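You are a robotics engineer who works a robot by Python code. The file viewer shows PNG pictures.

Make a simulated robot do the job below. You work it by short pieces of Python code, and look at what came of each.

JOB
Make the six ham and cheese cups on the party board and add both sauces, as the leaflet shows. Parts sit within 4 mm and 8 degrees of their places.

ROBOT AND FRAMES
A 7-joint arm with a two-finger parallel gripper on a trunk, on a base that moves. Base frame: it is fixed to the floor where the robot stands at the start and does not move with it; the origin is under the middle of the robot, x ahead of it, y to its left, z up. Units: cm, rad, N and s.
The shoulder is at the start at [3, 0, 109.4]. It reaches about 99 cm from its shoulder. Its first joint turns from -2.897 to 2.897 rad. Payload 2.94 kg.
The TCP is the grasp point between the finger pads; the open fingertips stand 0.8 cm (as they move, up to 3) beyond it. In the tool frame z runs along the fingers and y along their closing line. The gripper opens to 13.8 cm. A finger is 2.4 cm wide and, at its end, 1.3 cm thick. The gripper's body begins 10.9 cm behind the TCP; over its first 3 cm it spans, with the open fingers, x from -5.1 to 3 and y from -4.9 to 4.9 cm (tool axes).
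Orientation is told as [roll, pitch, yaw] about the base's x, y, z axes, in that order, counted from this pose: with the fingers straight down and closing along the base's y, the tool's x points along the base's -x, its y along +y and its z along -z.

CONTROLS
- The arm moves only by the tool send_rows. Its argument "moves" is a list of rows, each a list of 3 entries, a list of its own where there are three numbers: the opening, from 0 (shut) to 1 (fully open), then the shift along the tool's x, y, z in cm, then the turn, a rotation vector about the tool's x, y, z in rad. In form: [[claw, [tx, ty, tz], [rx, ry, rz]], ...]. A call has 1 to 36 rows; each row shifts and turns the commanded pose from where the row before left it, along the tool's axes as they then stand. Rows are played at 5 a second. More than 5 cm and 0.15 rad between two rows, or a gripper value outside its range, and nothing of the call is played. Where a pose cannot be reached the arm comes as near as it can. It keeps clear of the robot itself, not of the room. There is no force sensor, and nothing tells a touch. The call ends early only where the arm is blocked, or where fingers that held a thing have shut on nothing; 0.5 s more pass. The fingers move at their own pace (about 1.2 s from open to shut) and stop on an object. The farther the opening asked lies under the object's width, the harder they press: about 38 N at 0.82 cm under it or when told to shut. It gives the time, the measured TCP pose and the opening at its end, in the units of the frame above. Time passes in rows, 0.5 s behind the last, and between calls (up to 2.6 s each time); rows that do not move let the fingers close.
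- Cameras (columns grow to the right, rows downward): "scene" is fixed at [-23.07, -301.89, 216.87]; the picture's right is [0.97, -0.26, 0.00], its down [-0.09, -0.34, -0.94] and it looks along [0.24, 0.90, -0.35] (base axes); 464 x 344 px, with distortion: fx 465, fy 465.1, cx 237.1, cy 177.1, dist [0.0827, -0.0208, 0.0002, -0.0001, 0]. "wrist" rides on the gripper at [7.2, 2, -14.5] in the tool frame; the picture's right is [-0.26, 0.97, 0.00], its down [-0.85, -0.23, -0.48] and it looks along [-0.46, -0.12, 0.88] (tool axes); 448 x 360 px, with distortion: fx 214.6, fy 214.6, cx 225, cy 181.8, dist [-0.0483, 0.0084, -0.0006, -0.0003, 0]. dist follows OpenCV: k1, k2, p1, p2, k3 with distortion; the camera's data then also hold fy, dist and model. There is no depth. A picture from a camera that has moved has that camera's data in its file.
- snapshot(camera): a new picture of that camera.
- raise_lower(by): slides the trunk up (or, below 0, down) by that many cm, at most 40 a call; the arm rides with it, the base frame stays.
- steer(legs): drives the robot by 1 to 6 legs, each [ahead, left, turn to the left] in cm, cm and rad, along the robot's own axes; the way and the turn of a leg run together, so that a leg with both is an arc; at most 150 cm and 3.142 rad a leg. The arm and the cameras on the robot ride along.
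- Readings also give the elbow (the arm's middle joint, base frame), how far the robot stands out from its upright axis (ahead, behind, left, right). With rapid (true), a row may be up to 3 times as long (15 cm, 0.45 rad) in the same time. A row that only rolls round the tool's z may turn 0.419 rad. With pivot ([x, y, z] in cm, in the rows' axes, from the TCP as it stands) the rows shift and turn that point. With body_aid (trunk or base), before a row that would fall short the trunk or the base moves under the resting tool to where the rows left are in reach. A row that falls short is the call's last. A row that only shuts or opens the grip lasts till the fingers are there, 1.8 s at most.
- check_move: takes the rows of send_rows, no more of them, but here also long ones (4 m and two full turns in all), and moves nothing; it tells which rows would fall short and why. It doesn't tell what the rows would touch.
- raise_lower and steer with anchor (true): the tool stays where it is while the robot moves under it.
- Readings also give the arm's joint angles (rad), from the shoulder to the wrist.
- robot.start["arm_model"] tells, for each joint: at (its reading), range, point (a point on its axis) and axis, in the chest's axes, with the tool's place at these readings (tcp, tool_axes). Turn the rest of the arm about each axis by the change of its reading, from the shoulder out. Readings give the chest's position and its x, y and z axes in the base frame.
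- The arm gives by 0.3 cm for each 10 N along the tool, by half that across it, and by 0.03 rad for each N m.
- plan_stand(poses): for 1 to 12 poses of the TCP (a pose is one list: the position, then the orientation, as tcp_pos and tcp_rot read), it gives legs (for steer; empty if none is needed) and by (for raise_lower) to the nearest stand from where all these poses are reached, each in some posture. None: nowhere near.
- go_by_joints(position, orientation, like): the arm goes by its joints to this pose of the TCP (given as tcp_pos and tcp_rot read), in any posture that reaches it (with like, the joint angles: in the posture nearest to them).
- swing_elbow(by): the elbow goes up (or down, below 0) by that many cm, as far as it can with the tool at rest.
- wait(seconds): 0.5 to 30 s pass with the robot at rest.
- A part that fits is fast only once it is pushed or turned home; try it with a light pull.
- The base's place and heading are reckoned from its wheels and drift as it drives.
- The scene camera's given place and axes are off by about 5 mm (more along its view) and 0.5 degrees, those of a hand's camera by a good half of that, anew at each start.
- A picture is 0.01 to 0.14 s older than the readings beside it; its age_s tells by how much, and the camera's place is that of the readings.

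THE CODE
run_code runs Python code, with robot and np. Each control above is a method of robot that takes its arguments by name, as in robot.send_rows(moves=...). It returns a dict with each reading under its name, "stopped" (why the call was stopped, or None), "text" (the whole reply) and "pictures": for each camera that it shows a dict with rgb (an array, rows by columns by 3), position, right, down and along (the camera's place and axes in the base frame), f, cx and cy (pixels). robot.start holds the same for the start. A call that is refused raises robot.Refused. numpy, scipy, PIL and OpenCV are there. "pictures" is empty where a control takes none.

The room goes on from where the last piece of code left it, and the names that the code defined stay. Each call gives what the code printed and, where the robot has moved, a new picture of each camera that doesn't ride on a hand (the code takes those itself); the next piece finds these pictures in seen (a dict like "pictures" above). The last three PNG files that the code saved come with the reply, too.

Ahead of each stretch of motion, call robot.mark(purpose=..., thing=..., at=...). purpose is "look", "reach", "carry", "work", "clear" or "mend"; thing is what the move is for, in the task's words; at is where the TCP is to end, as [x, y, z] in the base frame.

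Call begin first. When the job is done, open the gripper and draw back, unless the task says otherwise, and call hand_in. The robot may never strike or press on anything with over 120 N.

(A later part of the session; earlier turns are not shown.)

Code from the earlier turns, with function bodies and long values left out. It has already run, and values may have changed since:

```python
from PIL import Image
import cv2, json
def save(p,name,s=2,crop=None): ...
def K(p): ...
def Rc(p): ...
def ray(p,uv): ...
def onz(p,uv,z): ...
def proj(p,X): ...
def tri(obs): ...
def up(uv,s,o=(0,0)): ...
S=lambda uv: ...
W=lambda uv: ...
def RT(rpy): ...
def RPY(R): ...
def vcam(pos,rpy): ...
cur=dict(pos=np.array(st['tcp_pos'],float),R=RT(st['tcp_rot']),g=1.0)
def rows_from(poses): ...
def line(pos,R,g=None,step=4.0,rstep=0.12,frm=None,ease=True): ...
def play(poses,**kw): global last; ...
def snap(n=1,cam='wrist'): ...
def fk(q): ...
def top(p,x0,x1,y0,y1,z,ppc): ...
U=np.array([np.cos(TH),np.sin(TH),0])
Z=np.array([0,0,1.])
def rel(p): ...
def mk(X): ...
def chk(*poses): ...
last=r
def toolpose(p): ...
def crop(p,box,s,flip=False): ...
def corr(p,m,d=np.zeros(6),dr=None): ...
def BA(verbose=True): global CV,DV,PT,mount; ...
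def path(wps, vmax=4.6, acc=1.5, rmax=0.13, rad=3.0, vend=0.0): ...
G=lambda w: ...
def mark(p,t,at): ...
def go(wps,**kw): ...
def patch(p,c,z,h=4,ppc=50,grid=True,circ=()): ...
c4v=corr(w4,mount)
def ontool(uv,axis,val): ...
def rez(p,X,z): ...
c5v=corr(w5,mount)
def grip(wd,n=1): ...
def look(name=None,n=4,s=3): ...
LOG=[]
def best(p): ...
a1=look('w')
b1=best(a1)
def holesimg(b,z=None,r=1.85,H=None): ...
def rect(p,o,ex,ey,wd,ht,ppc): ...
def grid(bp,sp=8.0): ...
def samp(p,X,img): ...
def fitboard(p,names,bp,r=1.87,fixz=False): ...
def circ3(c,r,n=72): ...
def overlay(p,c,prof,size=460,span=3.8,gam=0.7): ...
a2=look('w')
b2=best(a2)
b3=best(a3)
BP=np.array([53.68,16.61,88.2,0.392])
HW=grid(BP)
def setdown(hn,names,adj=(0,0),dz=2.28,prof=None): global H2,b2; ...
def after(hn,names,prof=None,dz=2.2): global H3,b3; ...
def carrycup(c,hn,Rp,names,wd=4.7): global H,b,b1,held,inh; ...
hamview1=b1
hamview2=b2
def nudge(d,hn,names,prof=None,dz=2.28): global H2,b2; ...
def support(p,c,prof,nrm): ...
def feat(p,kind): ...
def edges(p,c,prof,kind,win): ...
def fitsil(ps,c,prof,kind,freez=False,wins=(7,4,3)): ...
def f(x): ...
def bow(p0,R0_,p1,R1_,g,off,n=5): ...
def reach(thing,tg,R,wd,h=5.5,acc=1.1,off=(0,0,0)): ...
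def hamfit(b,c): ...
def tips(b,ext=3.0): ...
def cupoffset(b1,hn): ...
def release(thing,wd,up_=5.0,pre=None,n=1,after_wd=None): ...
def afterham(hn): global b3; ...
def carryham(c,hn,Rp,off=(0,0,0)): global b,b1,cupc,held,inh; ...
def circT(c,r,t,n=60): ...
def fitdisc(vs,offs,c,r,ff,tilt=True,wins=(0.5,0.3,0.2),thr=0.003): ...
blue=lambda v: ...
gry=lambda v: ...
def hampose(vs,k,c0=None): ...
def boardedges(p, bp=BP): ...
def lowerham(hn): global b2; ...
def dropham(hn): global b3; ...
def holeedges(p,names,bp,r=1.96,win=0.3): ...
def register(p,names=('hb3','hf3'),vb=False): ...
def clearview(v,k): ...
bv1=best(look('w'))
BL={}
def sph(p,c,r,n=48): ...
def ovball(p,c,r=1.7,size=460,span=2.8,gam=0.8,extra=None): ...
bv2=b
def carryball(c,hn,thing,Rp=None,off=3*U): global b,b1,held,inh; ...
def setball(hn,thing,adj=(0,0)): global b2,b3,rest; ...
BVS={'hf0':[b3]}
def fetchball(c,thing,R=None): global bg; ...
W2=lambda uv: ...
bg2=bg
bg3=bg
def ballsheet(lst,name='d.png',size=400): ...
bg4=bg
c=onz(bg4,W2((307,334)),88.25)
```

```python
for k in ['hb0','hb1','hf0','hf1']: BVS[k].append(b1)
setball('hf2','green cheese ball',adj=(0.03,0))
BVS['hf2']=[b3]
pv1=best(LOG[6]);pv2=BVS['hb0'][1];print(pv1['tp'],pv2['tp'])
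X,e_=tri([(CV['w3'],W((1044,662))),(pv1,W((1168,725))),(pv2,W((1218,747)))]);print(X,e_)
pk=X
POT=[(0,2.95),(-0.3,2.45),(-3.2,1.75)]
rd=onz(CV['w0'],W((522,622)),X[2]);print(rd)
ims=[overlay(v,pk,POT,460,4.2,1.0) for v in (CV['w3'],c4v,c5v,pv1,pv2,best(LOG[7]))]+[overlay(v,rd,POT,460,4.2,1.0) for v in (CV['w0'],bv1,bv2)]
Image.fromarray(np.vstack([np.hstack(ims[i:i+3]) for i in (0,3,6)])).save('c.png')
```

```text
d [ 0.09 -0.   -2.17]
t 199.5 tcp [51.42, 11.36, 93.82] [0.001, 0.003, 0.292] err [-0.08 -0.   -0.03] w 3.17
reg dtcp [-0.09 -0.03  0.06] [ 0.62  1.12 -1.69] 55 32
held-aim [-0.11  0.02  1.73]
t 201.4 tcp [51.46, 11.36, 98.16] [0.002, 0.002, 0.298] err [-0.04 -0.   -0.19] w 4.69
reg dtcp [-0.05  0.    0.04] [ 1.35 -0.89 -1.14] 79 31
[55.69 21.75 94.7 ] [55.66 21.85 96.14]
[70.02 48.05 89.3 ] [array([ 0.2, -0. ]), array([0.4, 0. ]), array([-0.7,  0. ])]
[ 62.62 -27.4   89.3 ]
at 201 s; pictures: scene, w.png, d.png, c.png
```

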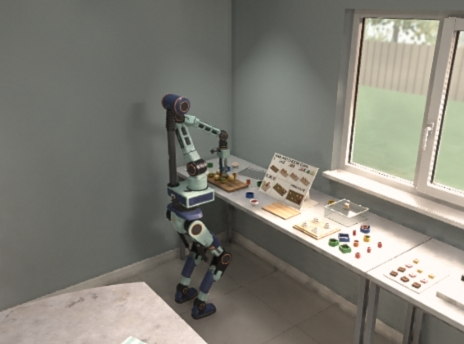

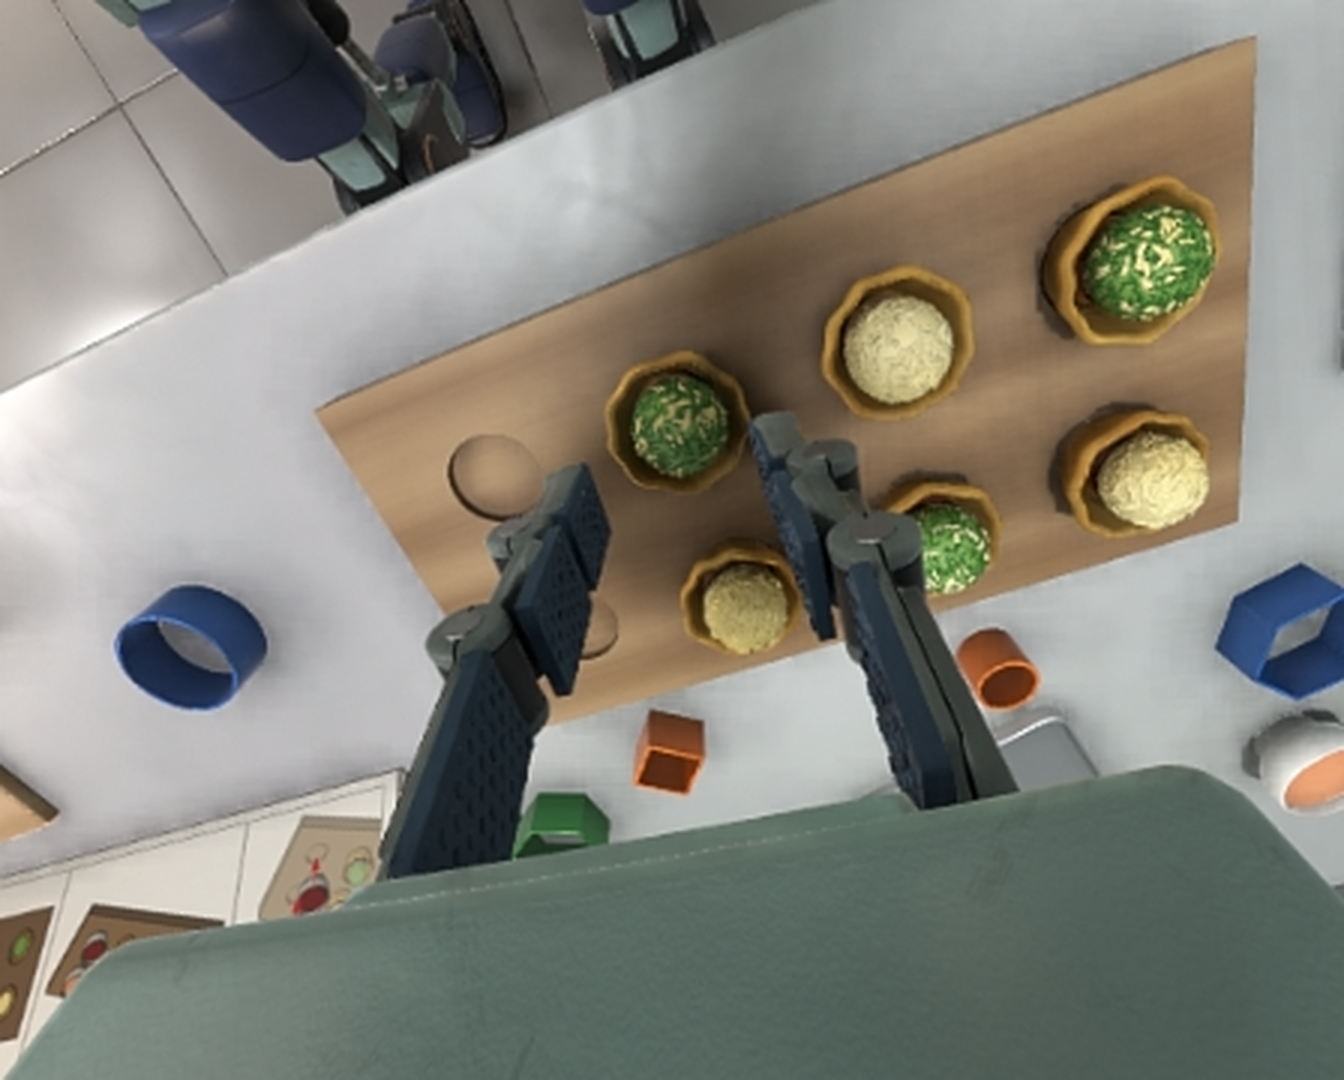

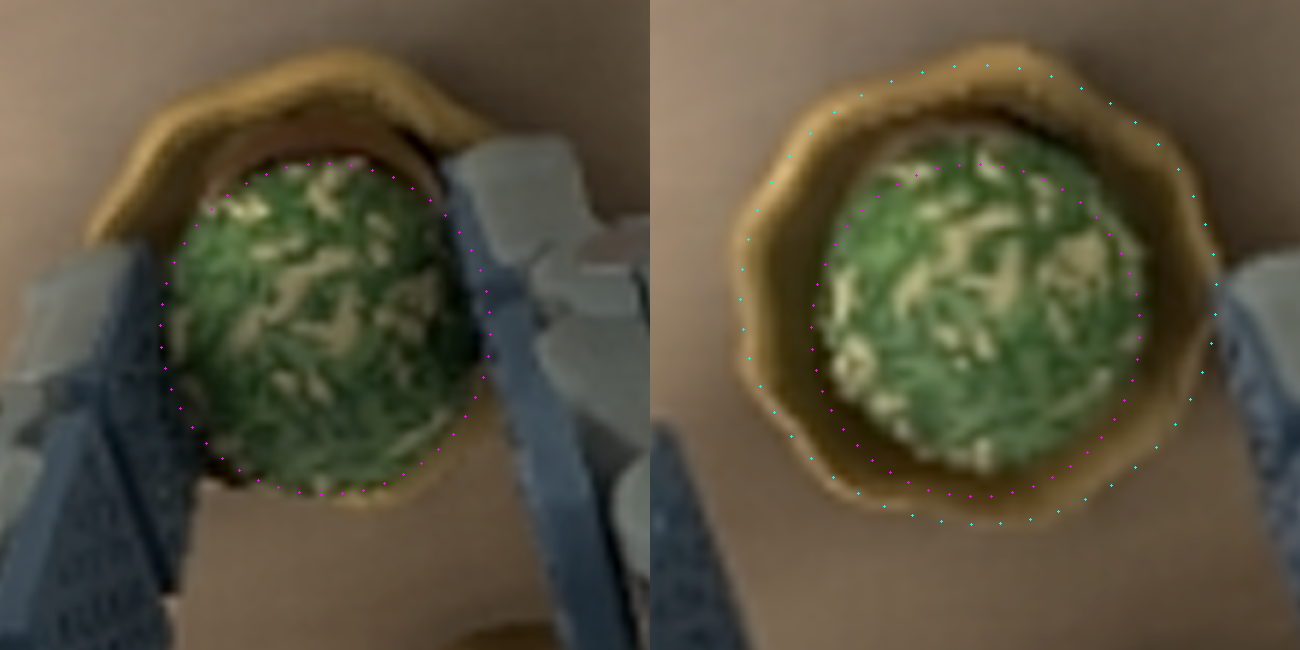

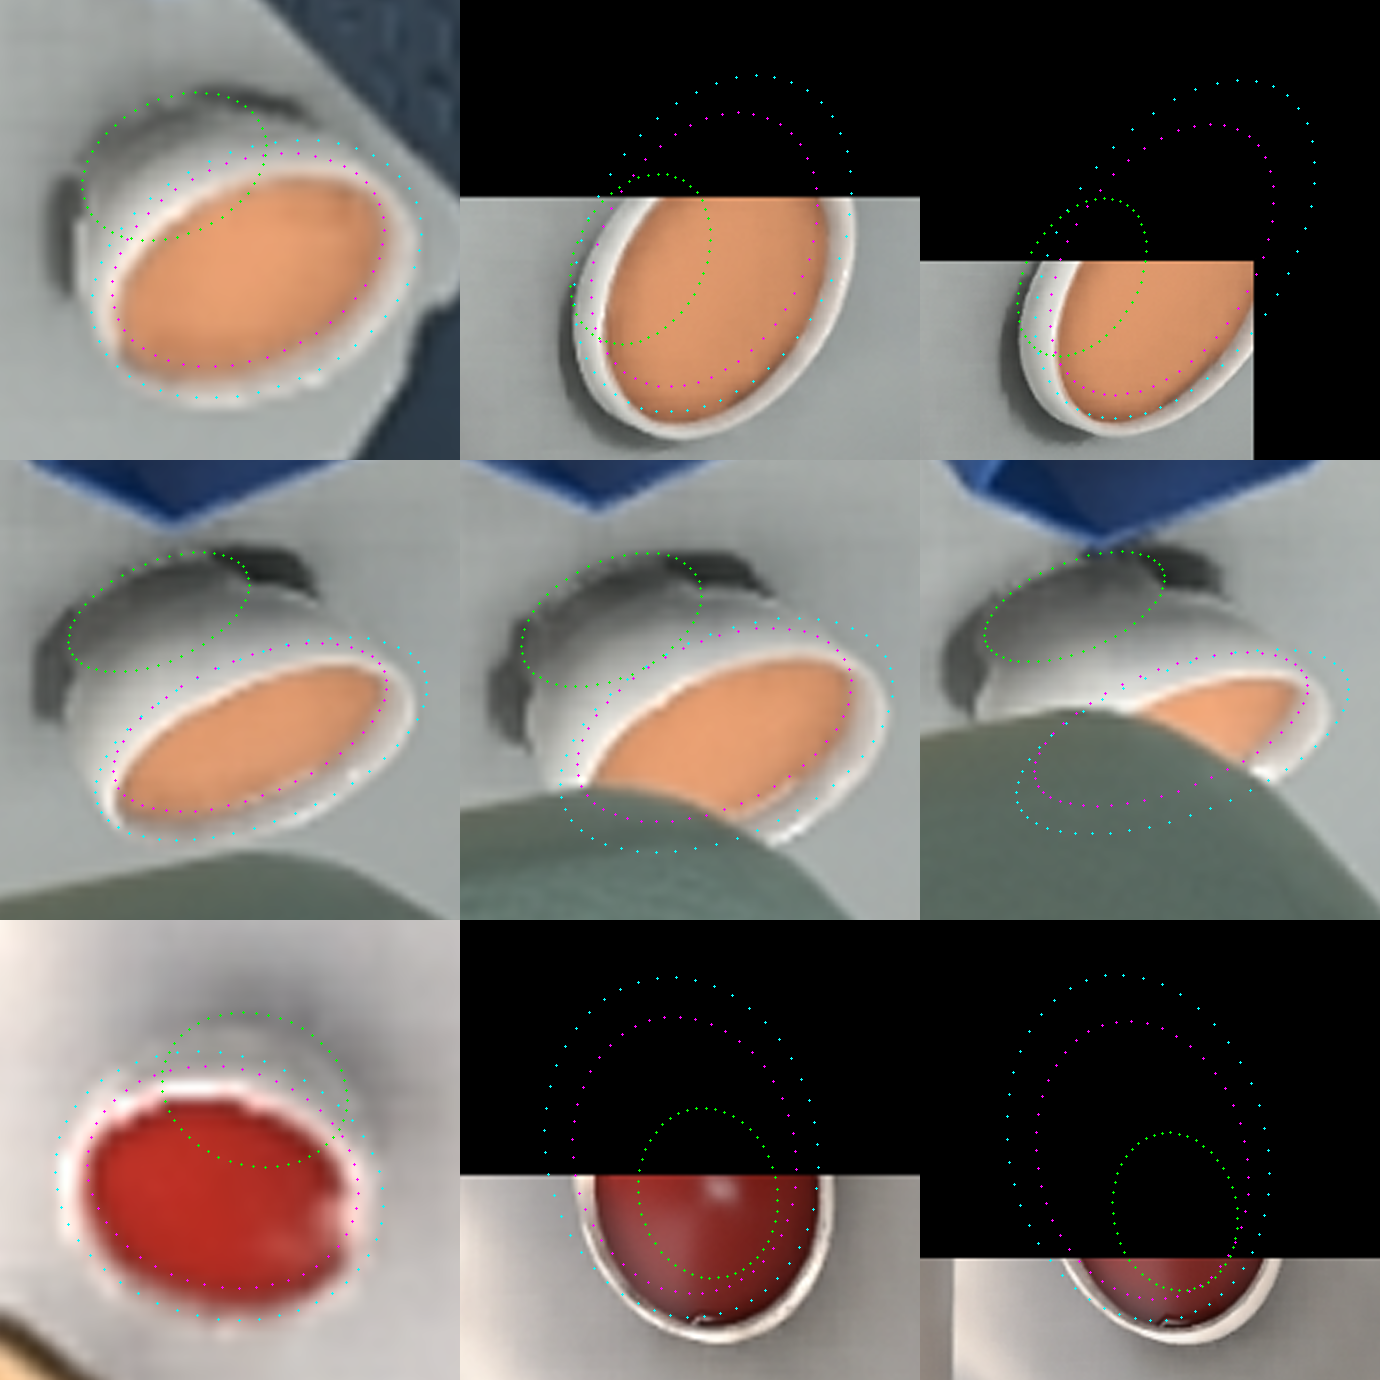

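```python
Rr=RT([0,0,-0.4]);rd=np.array([63.05,-27.35,89.0])
mark('reach','red sauce',rd+[0,0,1.5])
r=go(bow(cur['pos'],cur['R'],rd+[0,0,7.0],Rr,G(7.1),2.5*U+1.0*Z,6),acc=1.2);print(r['joint angles'])
rv1=best(look('w'))
redf=lambda v: (v['rgb'][...,0].astype(float)-v['rgb'][...,2])/(v['rgb'][...,0].astype(float)+v['rgb'][...,2]+5)
POT=[(0,2.8),(-0.4,2.45),(-3.0,1.75)]
Image.fromarray(np.hstack([overlay(v,rd,POT,460,4.2,1.0) for v in (CV['w0'],bv1,rv1)])).save('c.png')
x,n,m=fitdisc([bv1,bv2,rv1],[0*U]*3,rd-[0,0,.4],2.45,redf,False,thr=0.008);print(x,n,m)
```

```text
t 204.5 tcp [62.83, -27.34, 96.08] [-0.001, 0.0, -0.403] err [-0.22  0.01  0.08] w 7.06
[-0.101, 0.52, -1.257, 2.066, 0.6, 0.991, -0.677]
[ 63.35 -27.6   89.     2.44   0.     0.  ] 124 0.02391487795902969
at 204 s; pictures: scene, w.png, c.png
```

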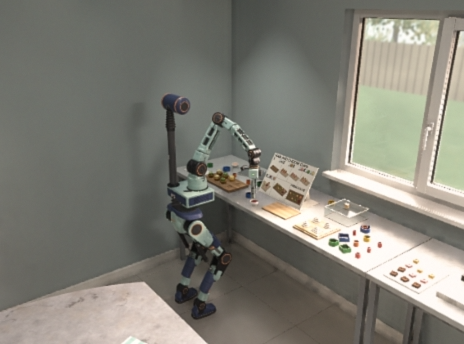

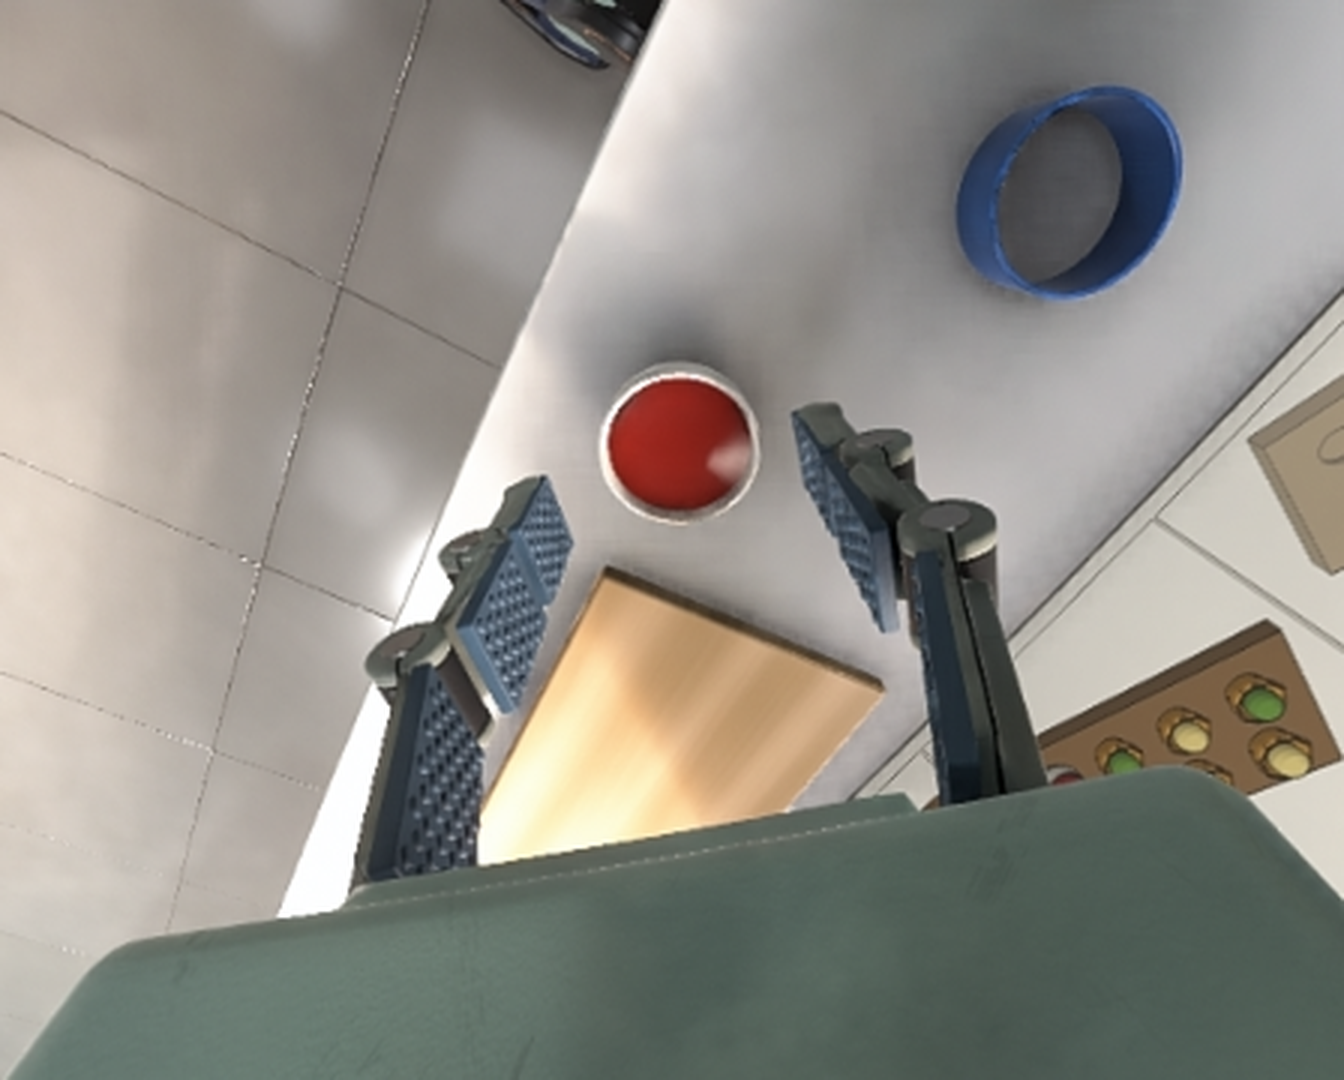

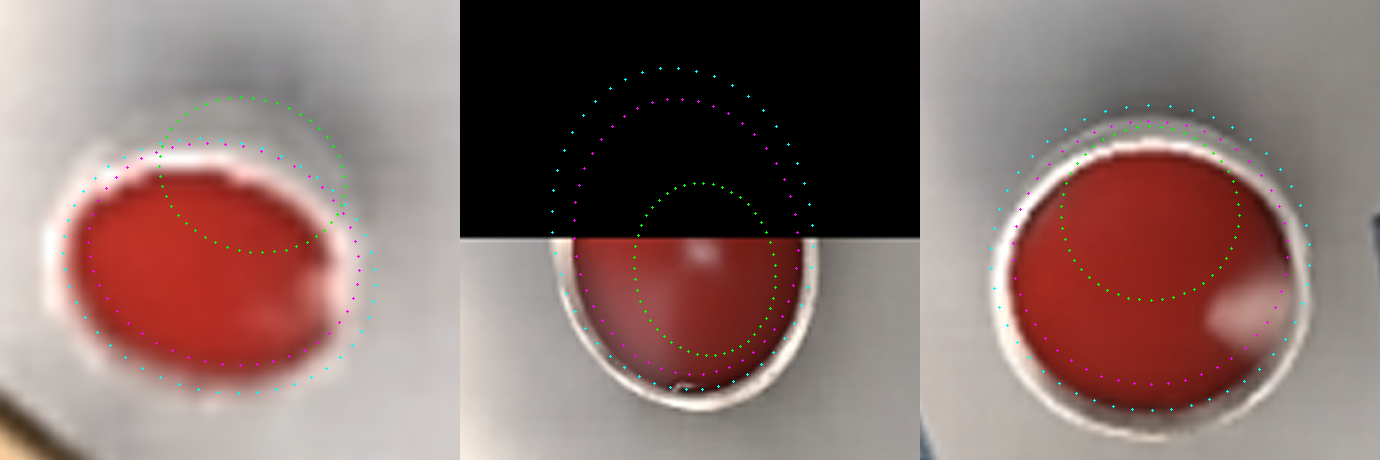

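```python
rd=np.array([63.35,-27.6,89.3])
go([(rd+[0.05,0,3.5],Rr,G(7.1)),(rd+[0.05,0,1.3],Rr,G(7.1))],acc=0.9)
rv2=best(look())
x,n,m=fitdisc([rv1,rv2],[0*U]*2,rd-[0,0,.3],2.44,redf,False,thr=0.008);print(x,n,m)
it=rv2['tR'].T@(rez(rv2,x[:3],89.0)-rv2['tp']);print(it);assert abs(it[0])<0.4 and abs(it[1])<0.4
grip(5.1)
rv3=best(look('w'))
POT=[(0,2.78),(-0.4,2.47),(-3.1,1.75)]
Image.fromarray(np.hstack([overlay(v,rd,POT,460,4.2,1.0) for v in (rv1,rv2,rv3)])).save('c.png')
# table height: base of the blue ring and of the party board
pk=np.array([70.4,48.15,89.25])
Image.fromarray(np.vstack([np.hstack([overlay(v,pk,POT,460,4.2,1.0) for v in l]) for l in ((CV['w3'],c4v,best(LOG[0])),(pv1,pv2,best(LOG[8])))])).save('d.png')
```

```text
t 206.0 tcp [63.2, -27.68, 90.61] [-0.001, -0.002, -0.403] err [-0.2  -0.08  0.01] w 7.06
[ 63.5  -27.67  88.56   2.49   0.     0.  ] 107 0.022131295681675045
[-0.08  0.12  1.62]
t 207.0 tcp [63.2, -27.69, 90.62] [-0.001, -0.002, -0.403] err [-0.2  -0.09  0.02] w 5.55
at 207 s; pictures: scene, w.png, c.png, d.png
```

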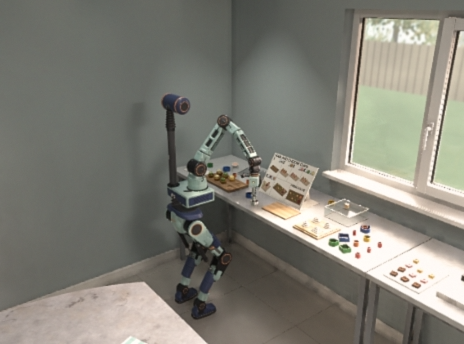

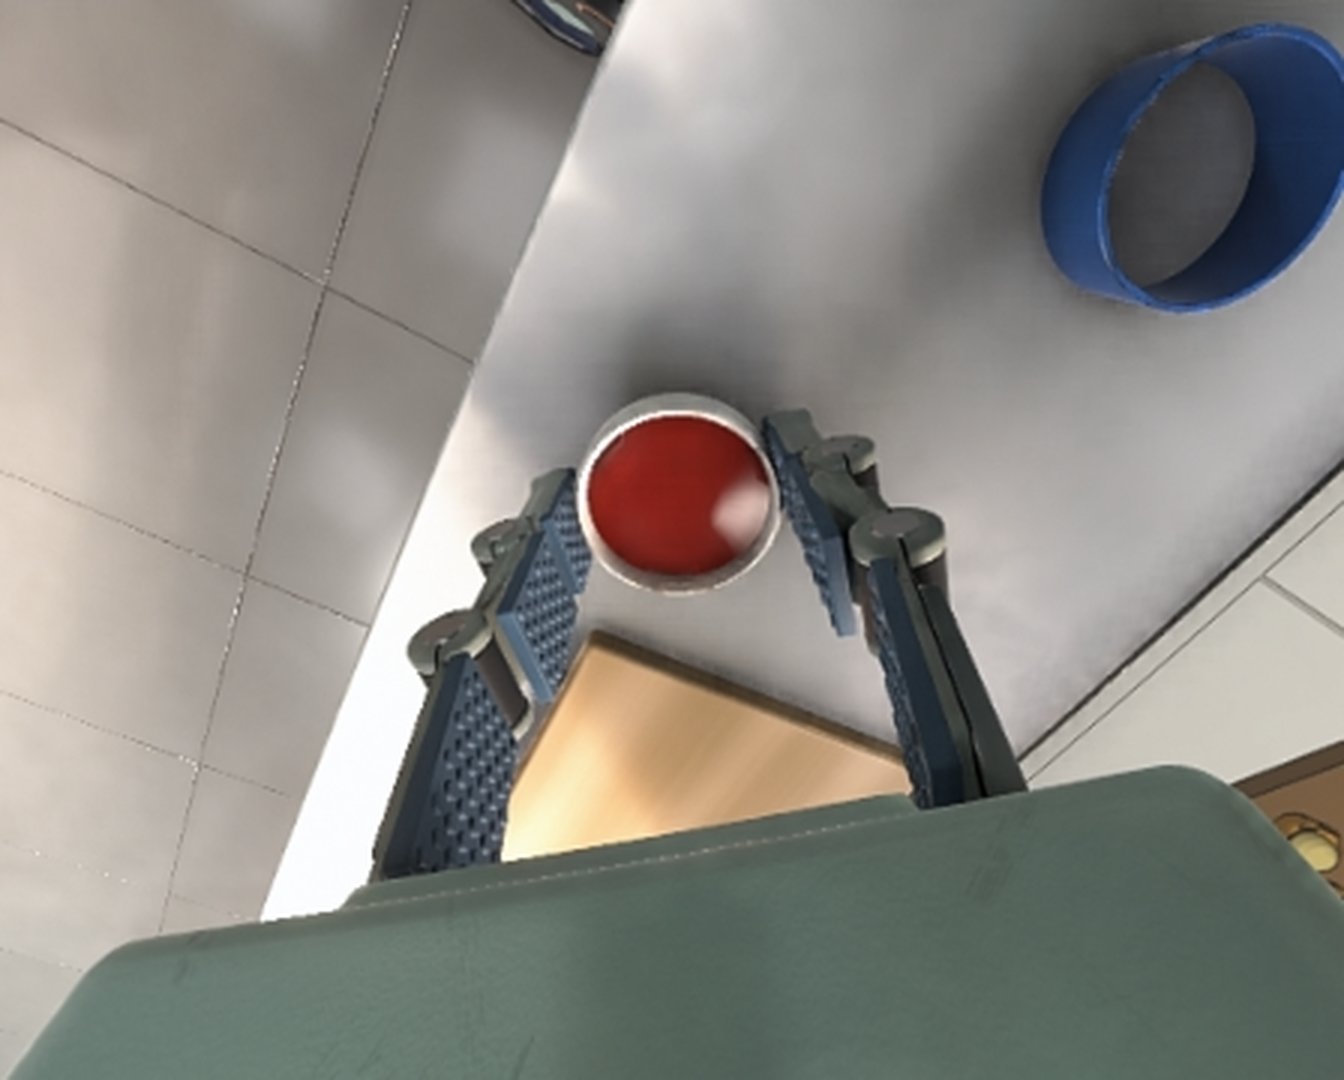

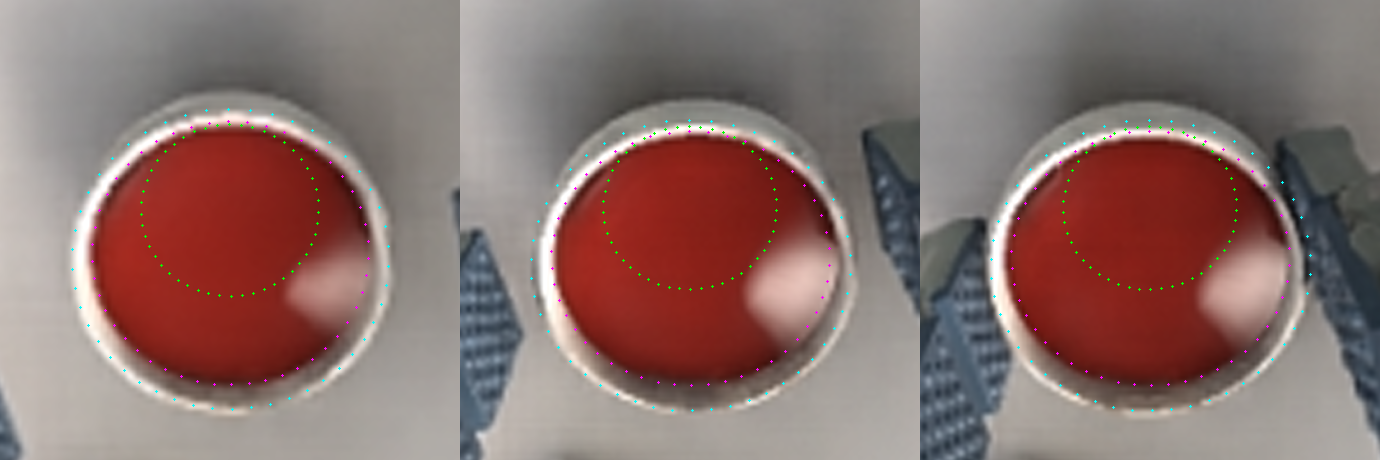

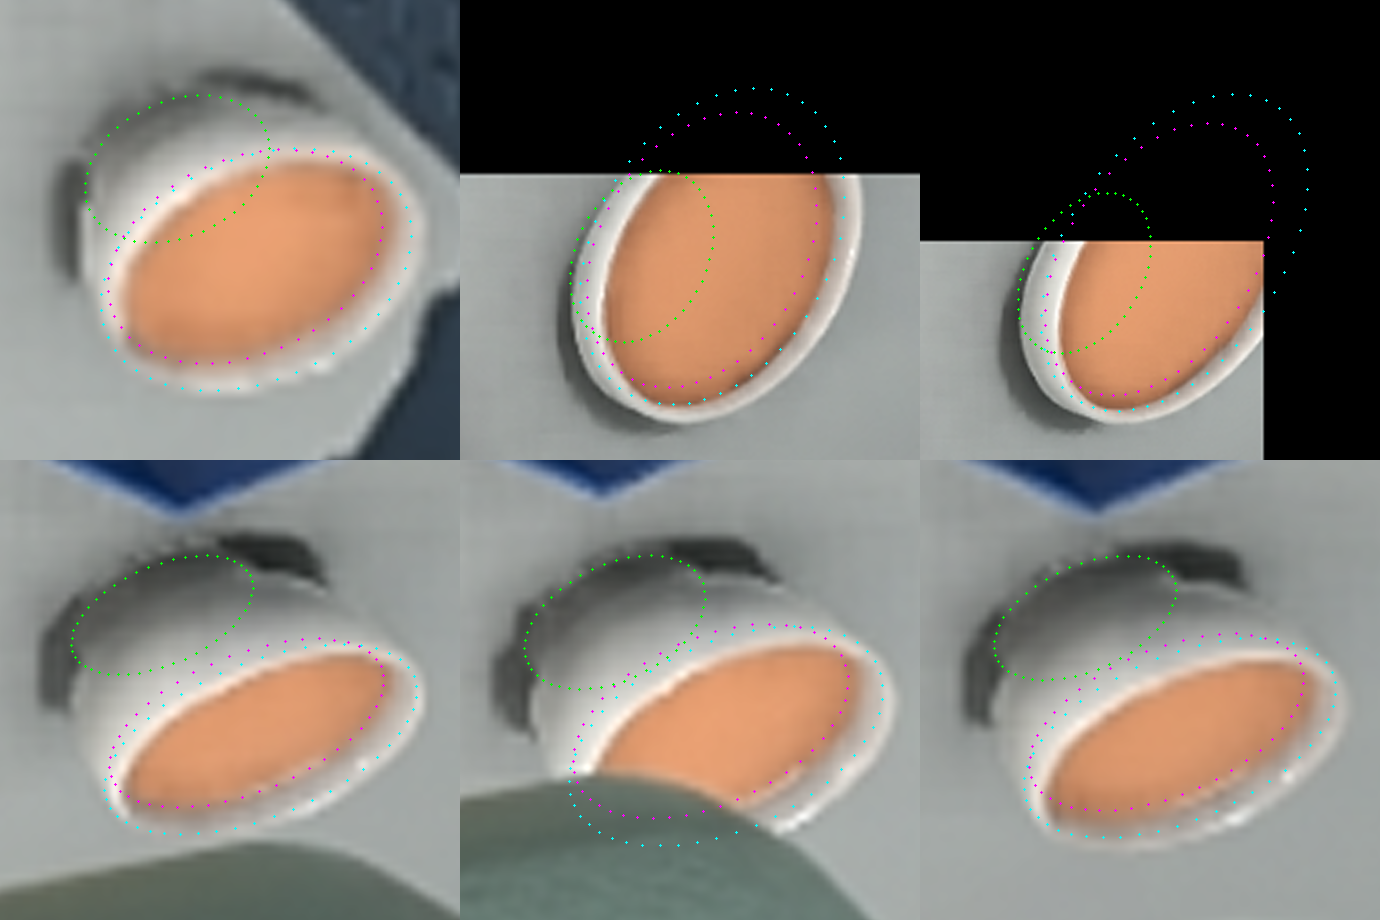

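```python
mv=best([p for p in LOG if np.linalg.norm(p['cmd'][0][:2]-[40.13,38.94])<0.1][0])
for t_,b_ in [((406,201),(434,203)),((361,740),(385,705))]:
    T=onz(mv,W(t_),88.2);zs=np.arange(85,87,0.01);e_=[np.linalg.norm(proj(mv,[T[0],T[1],z])-W(b_)) for z in zs];print(T,zs[np.argmin(e_)],min(e_))
c=rez(rv3,rd+[0.04,-0.05,0],89.2);inh=rv3['tR'].T@(c-rv3['tp']);print(inh);inh[1]=0.0
Rp=RT([0,0,-0.2]);g=cur['g']
hov=HW['hf3']+[0,0,3.1+2.8]-Rp@inh
mark('carry','red sauce',hov-[0,0,3.3])
p1=cur['pos']+[0,0,7];p2=hov+[0,0,2.2]
r=go([(p1,Rr,g)]+bow(p1,Rr,p2,Rp,g,2.5*U+0.5*Z,5)+[(hov,Rp,g)],rad=2.5,acc=0.8,vmax=3.6);print(r['joint angles'])
b1=register(best(look('w')),vb=True);held=b1['tp']+b1['tR']@inh;print(held-HW['hf3'])
Image.fromarray(np.hstack([overlay(rv3,c,POT,460,4.2,0.8),overlay(b1,held,POT,460,4.2,0.8),overlay(b1,HW['hf3'],[(0,1.95)],460,4.2,0.8)])).save('c.png')
```

```text
[38.5  29.31 88.2 ] 86.20000000000061 0.811105946490041
[55.43 36.3  88.2 ] 86.22000000000062 1.1709545195711695
[-0.2   0.04  1.43]
t 210.8 tcp [54.09, 3.95, 95.24] [-0.003, 0.0, -0.202] err [-0.28 -0.08 -0.29] w 5.55
[-1.545, 0.606, -1.801, 2.436, 0.717, 1.002, -0.152]
reg dtcp [-0.02 -0.03  0.01] [-1.03 -0.02 -1.83] 42 10
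[-0.22 -0.03  5.74]
at 211 s; pictures: scene, w.png, c.png
```

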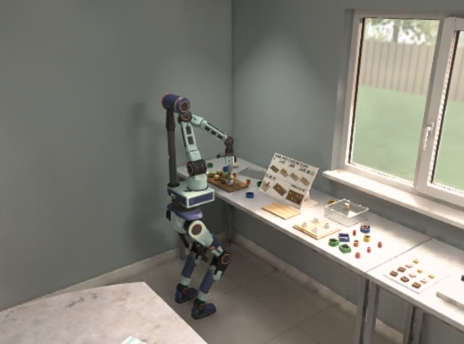

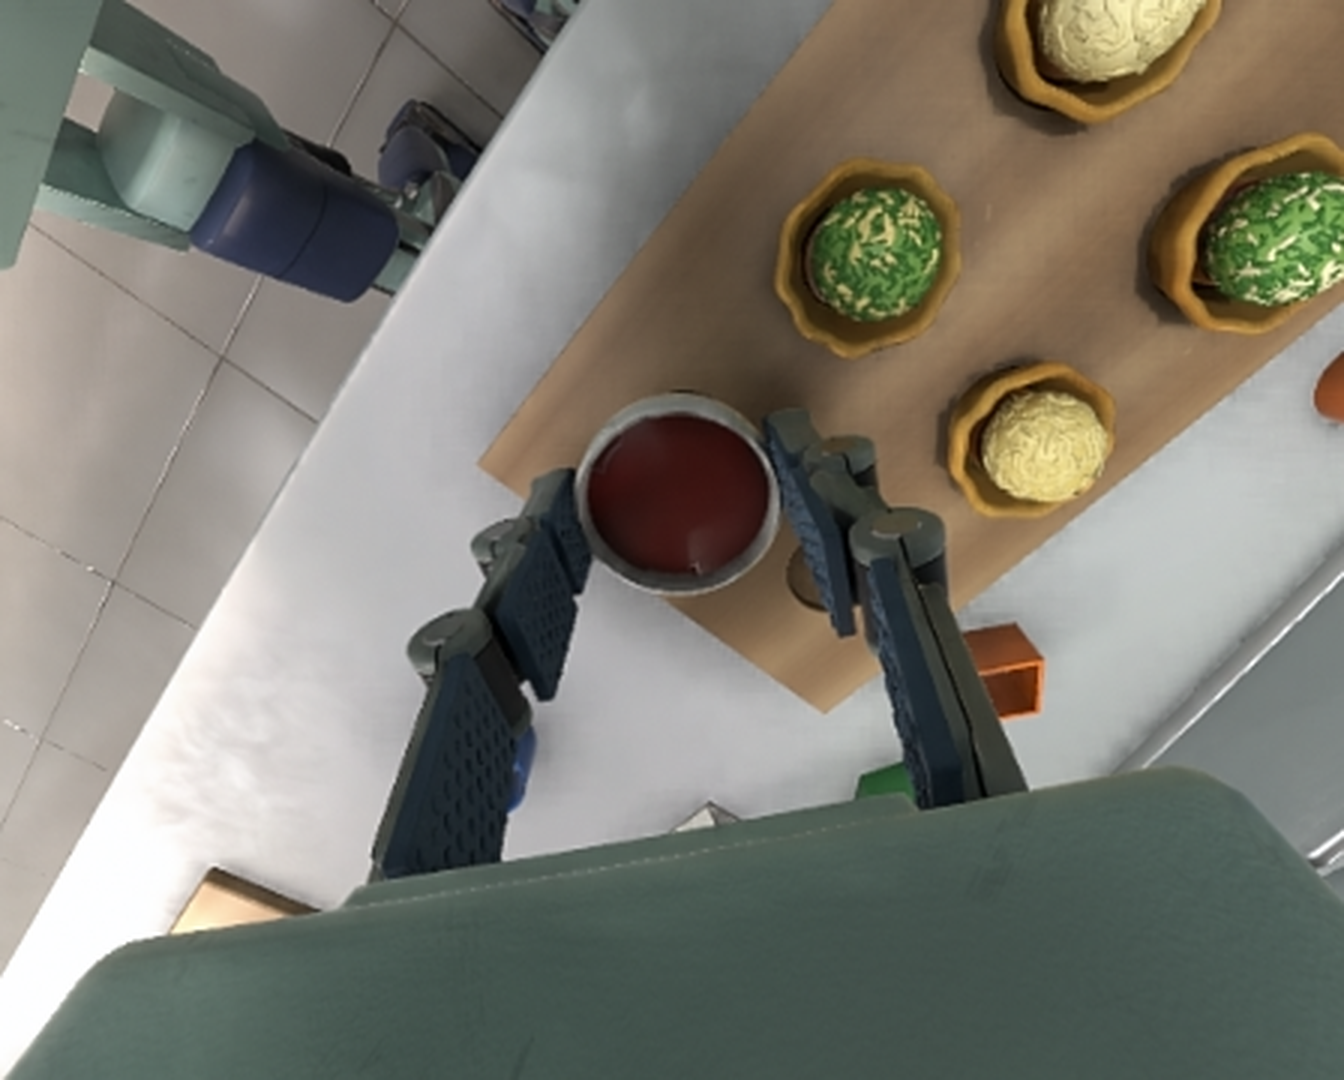

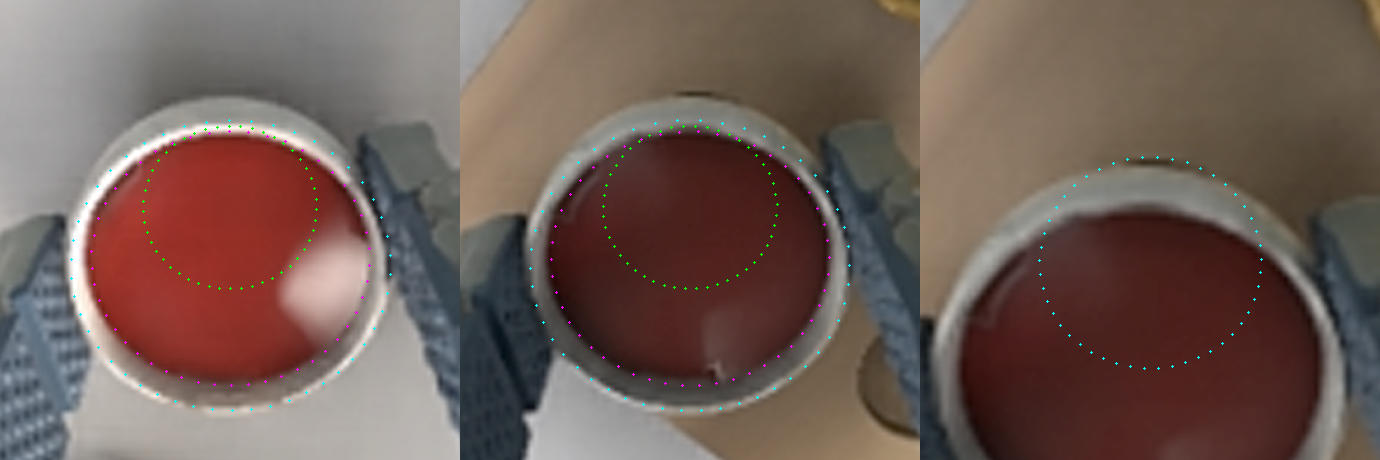

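```python
for k in ['hf2','hb2']: BVS[k].append(b1)
def lowerpot(d,hn,direct=False):
    global b2
    d=np.array(d);p0=cur['pos'].copy()
    if direct: play([(p0+d,cur['R'],cur['g'])])
    else: go([(p0+d*[1,1,0.45],cur['R'],cur['g']),(p0+d,cur['R'],cur['g'])],acc=0.45)
    b2=register(best(look('w')),names=PN,vb=True);hd=b2['tp']+b2['tR']@inh;print('rel hole',hd-HW[hn])
    Image.fromarray(np.hstack([overlay(b1,held,POT,460,4.2,0.8),overlay(b2,hd,POT,460,4.2,0.8),overlay(b2,HW[hn]+[0,0,2.5],POT,460,4.2,0.8)])).save('c.png')
PN=('hb3',)
lowerpot([0.14,0.05,-3.28],'hf3')
```

```text
t 212.2 tcp [54.56, 3.97, 92.38] [-0.001, 0.0, -0.204] err [ 0.05 -0.11  0.13] w 5.55
reg dtcp [-0.09 -0.06  0.05] [ 0.31  1.75 -1.28] 65 8
rel hole [ 0.04 -0.03  2.79]
at 212 s; pictures: scene, w.png, c.png
```

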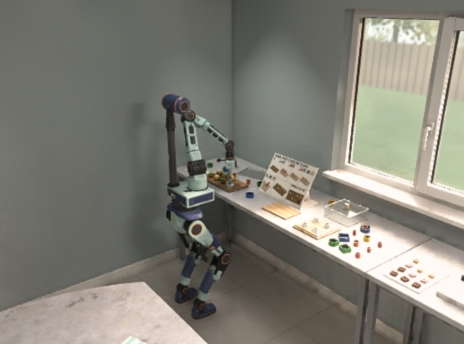

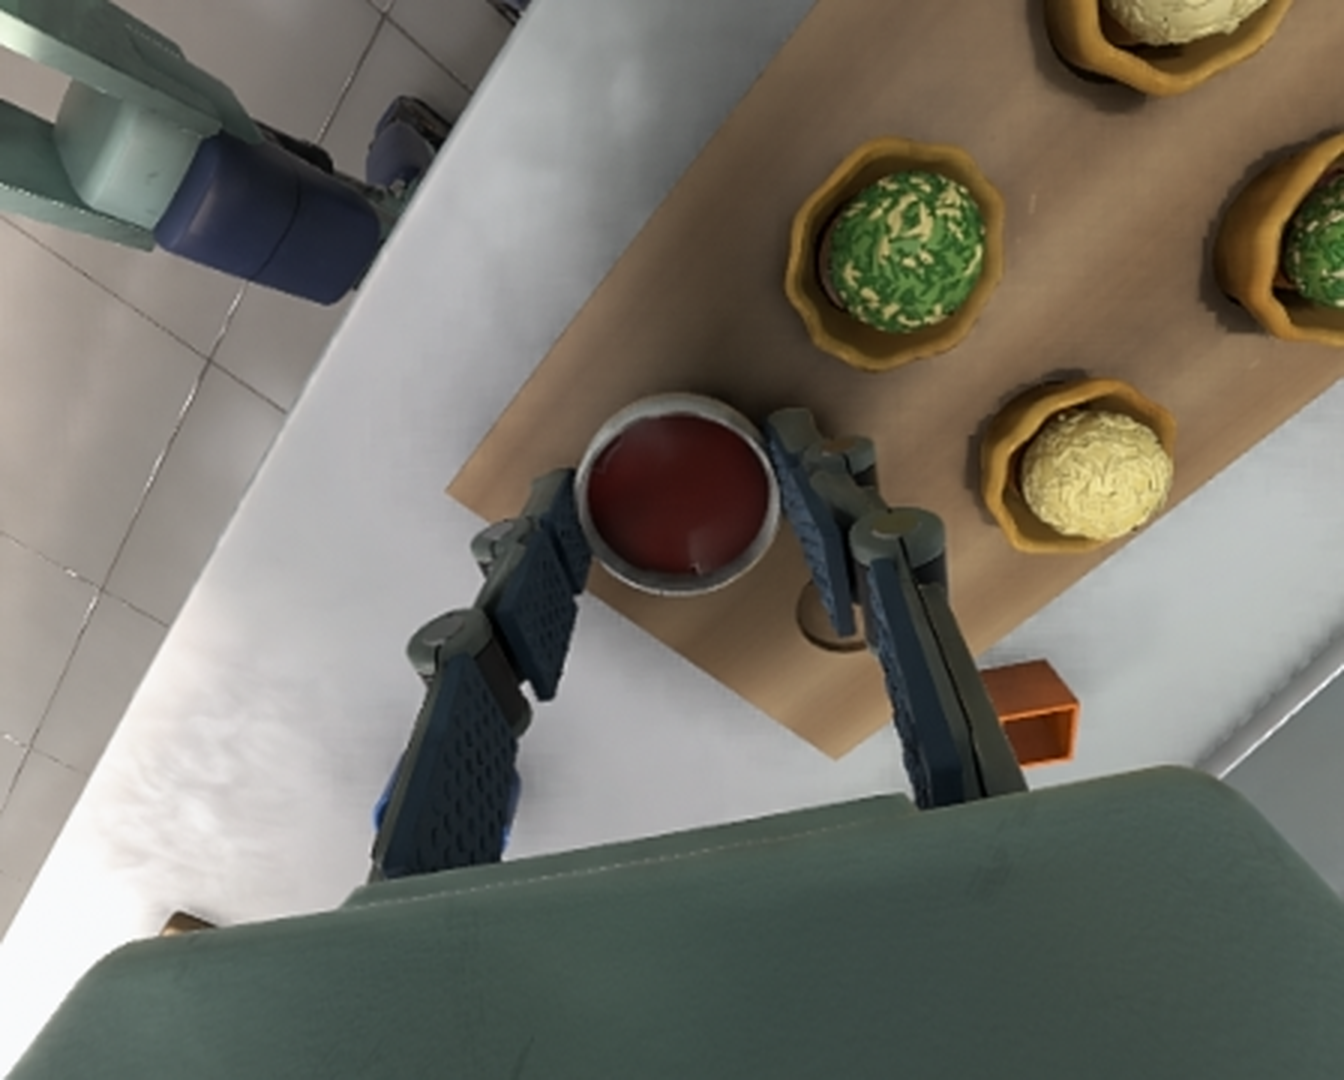

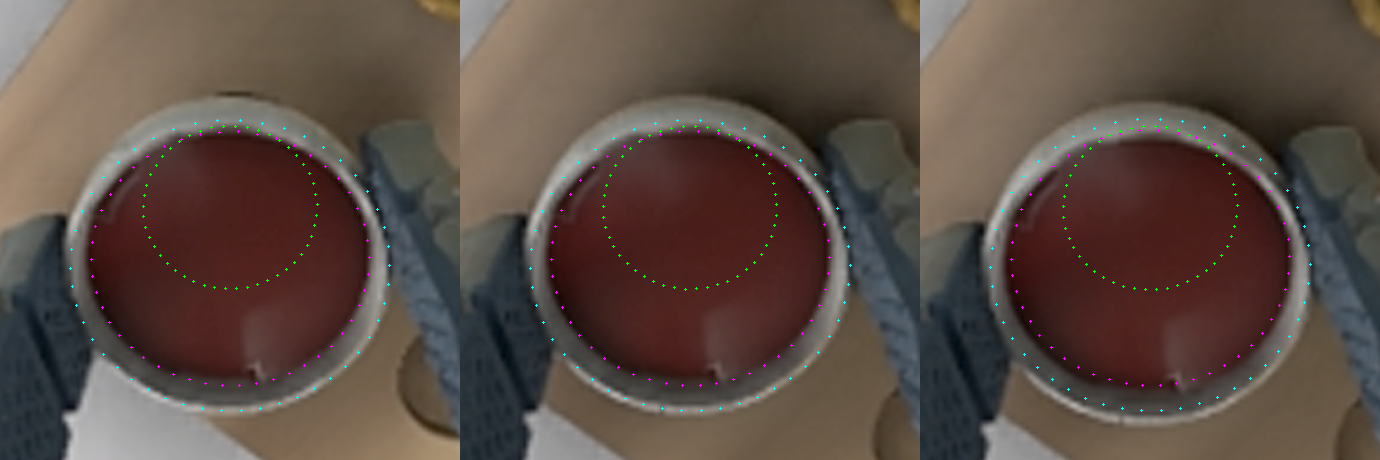

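```python
lowerpot([-0.02,0.06,-0.24],'hf3',True)
```

```text
t 212.6 tcp [54.56, 3.99, 92.37] [-0.005, 0.0, -0.204] err [ 0.07 -0.15  0.36] w 5.55
reg dtcp [-0.1  -0.04  0.14] [ 0.37  1.13 -1.32] 65 8
rel hole [ 0.04 -0.01  2.81]
at 213 s; pictures: scene, w.png, c.png
```

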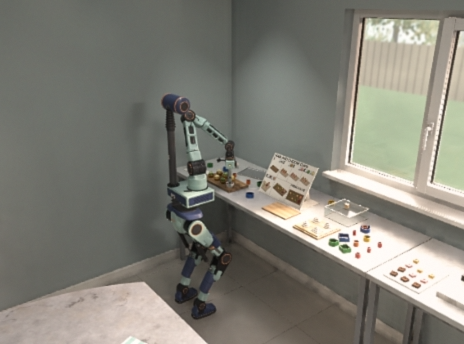

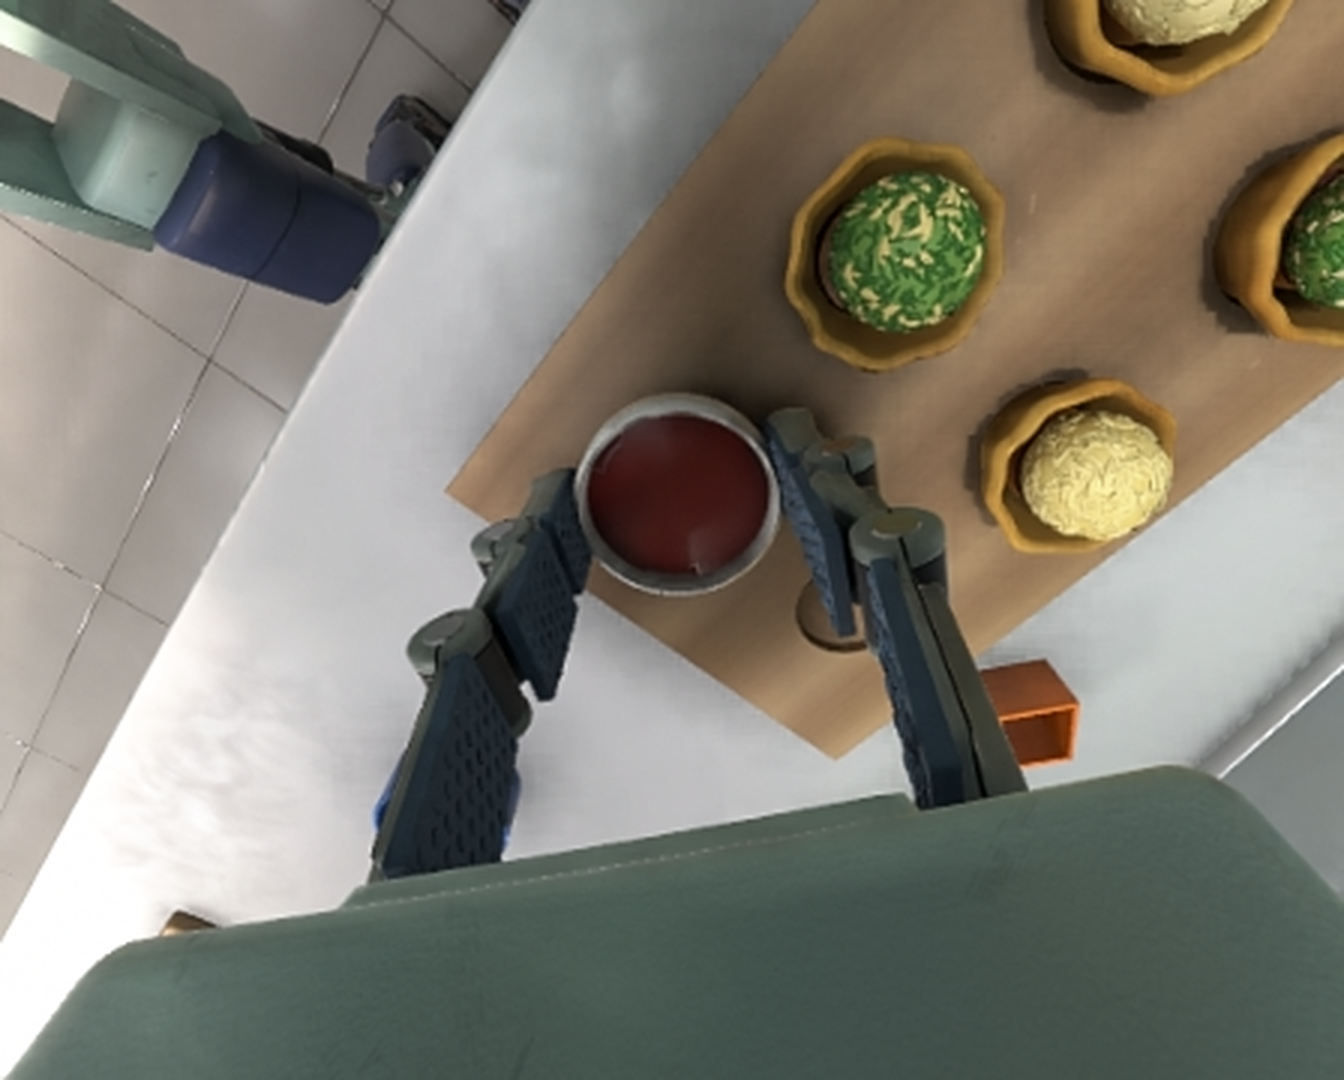

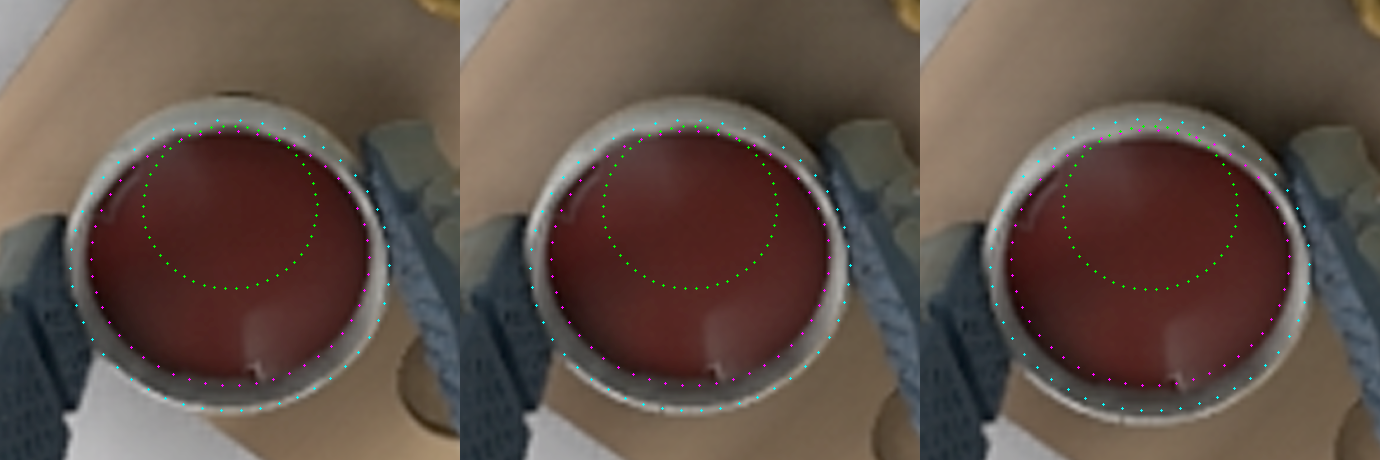

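```python
u_=np.array([np.cos(BP[3]),np.sin(BP[3]),0]);v_=np.array([-u_[1],u_[0],0])
hvw=[best(p) for p in LOG if p['cmd'][0][1]>38 and p['cmd'][0][0]<50 and p['w']>3.5]
ims=[]
for v in hvw:
    o=BP[:3]+v_*17.5-u_*10+Z*1.0
    im=rect(v,o,u_,-Z,20,4,50).copy()
    for z in (0,2.0,2.5): cv2.line(im,(0,int((1+z)*50)),(1000,int((1+z)*50)),(0,255,255),1)
    ims.append(im)
    zs=np.arange(0.8,-3,-0.01);X=BP[:3]+v_*17.5+u_*np.arange(-6,6,0.5)[:,None,None]+Z*zs[None,:,None]
    g_,_=samp(v,X,v['rgb'].astype(float).mean(2));f_,_=samp(v,X,redf(v))
    d=np.gradient(g_.mean(0));d2=np.gradient(f_.mean(0));t_=zs[d[:160].argmin()];b_=zs[160+d2[160:].argmin()];b2_=zs[160+d[160:].argmax()]
    print(v['tp'],round(t_,2),round(t_-b_,2),round(t_-b2_,2))
Image.fromarray(np.vstack(ims)).save('c.png')
# hollow depth from the wall band
for v,k in [(hamview1,'hf3'),(hamview2,'hf3'),(hamview2,'hf2'),(hamview1,'hf2'),(best(a2),'hb2'),(best(a1),'hb3'),(hamview2,'hb3')]:
    d=(HW[k]-v['position'])*[1,1,0];d/=np.linalg.norm(d);an=np.arctan2(d[1],d[0])+np.linspace(-.4,.4,9)
    zs=np.arange(0.4,-1,-0.005);X=HW[k]+1.95*np.stack([np.cos(an),np.sin(an),0*an],-1)[:,None]+Z*zs[None,:,None]
    g_,_=samp(v,X,v['rgb'].astype(float).mean(2));dd=np.gradient(g_.mean(0));print(k,round(zs[dd.argmin()]-zs[dd.argmax()],3))
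```

```text
[40.1  38.94 90.82] -0.03 2.29 2.58
[45.17 40.22 90.48] 0.21 2.53 2.83
[43.44 44.75 90.41] 0.21 2.29 2.95
[36.2  46.15 90.61] 0.07 2.1 2.74
[35.97 51.89 90.53] 0.17 2.24 2.61
[42.12 51.01 90.52] 0.08 2.26 2.65
hf3 0.555
hf3 0.55
hf2 0.555
hf2 0.56
hb2 0.55
hb3 0.54
hb3 0.54
at 213 s; pictures: c.png
```

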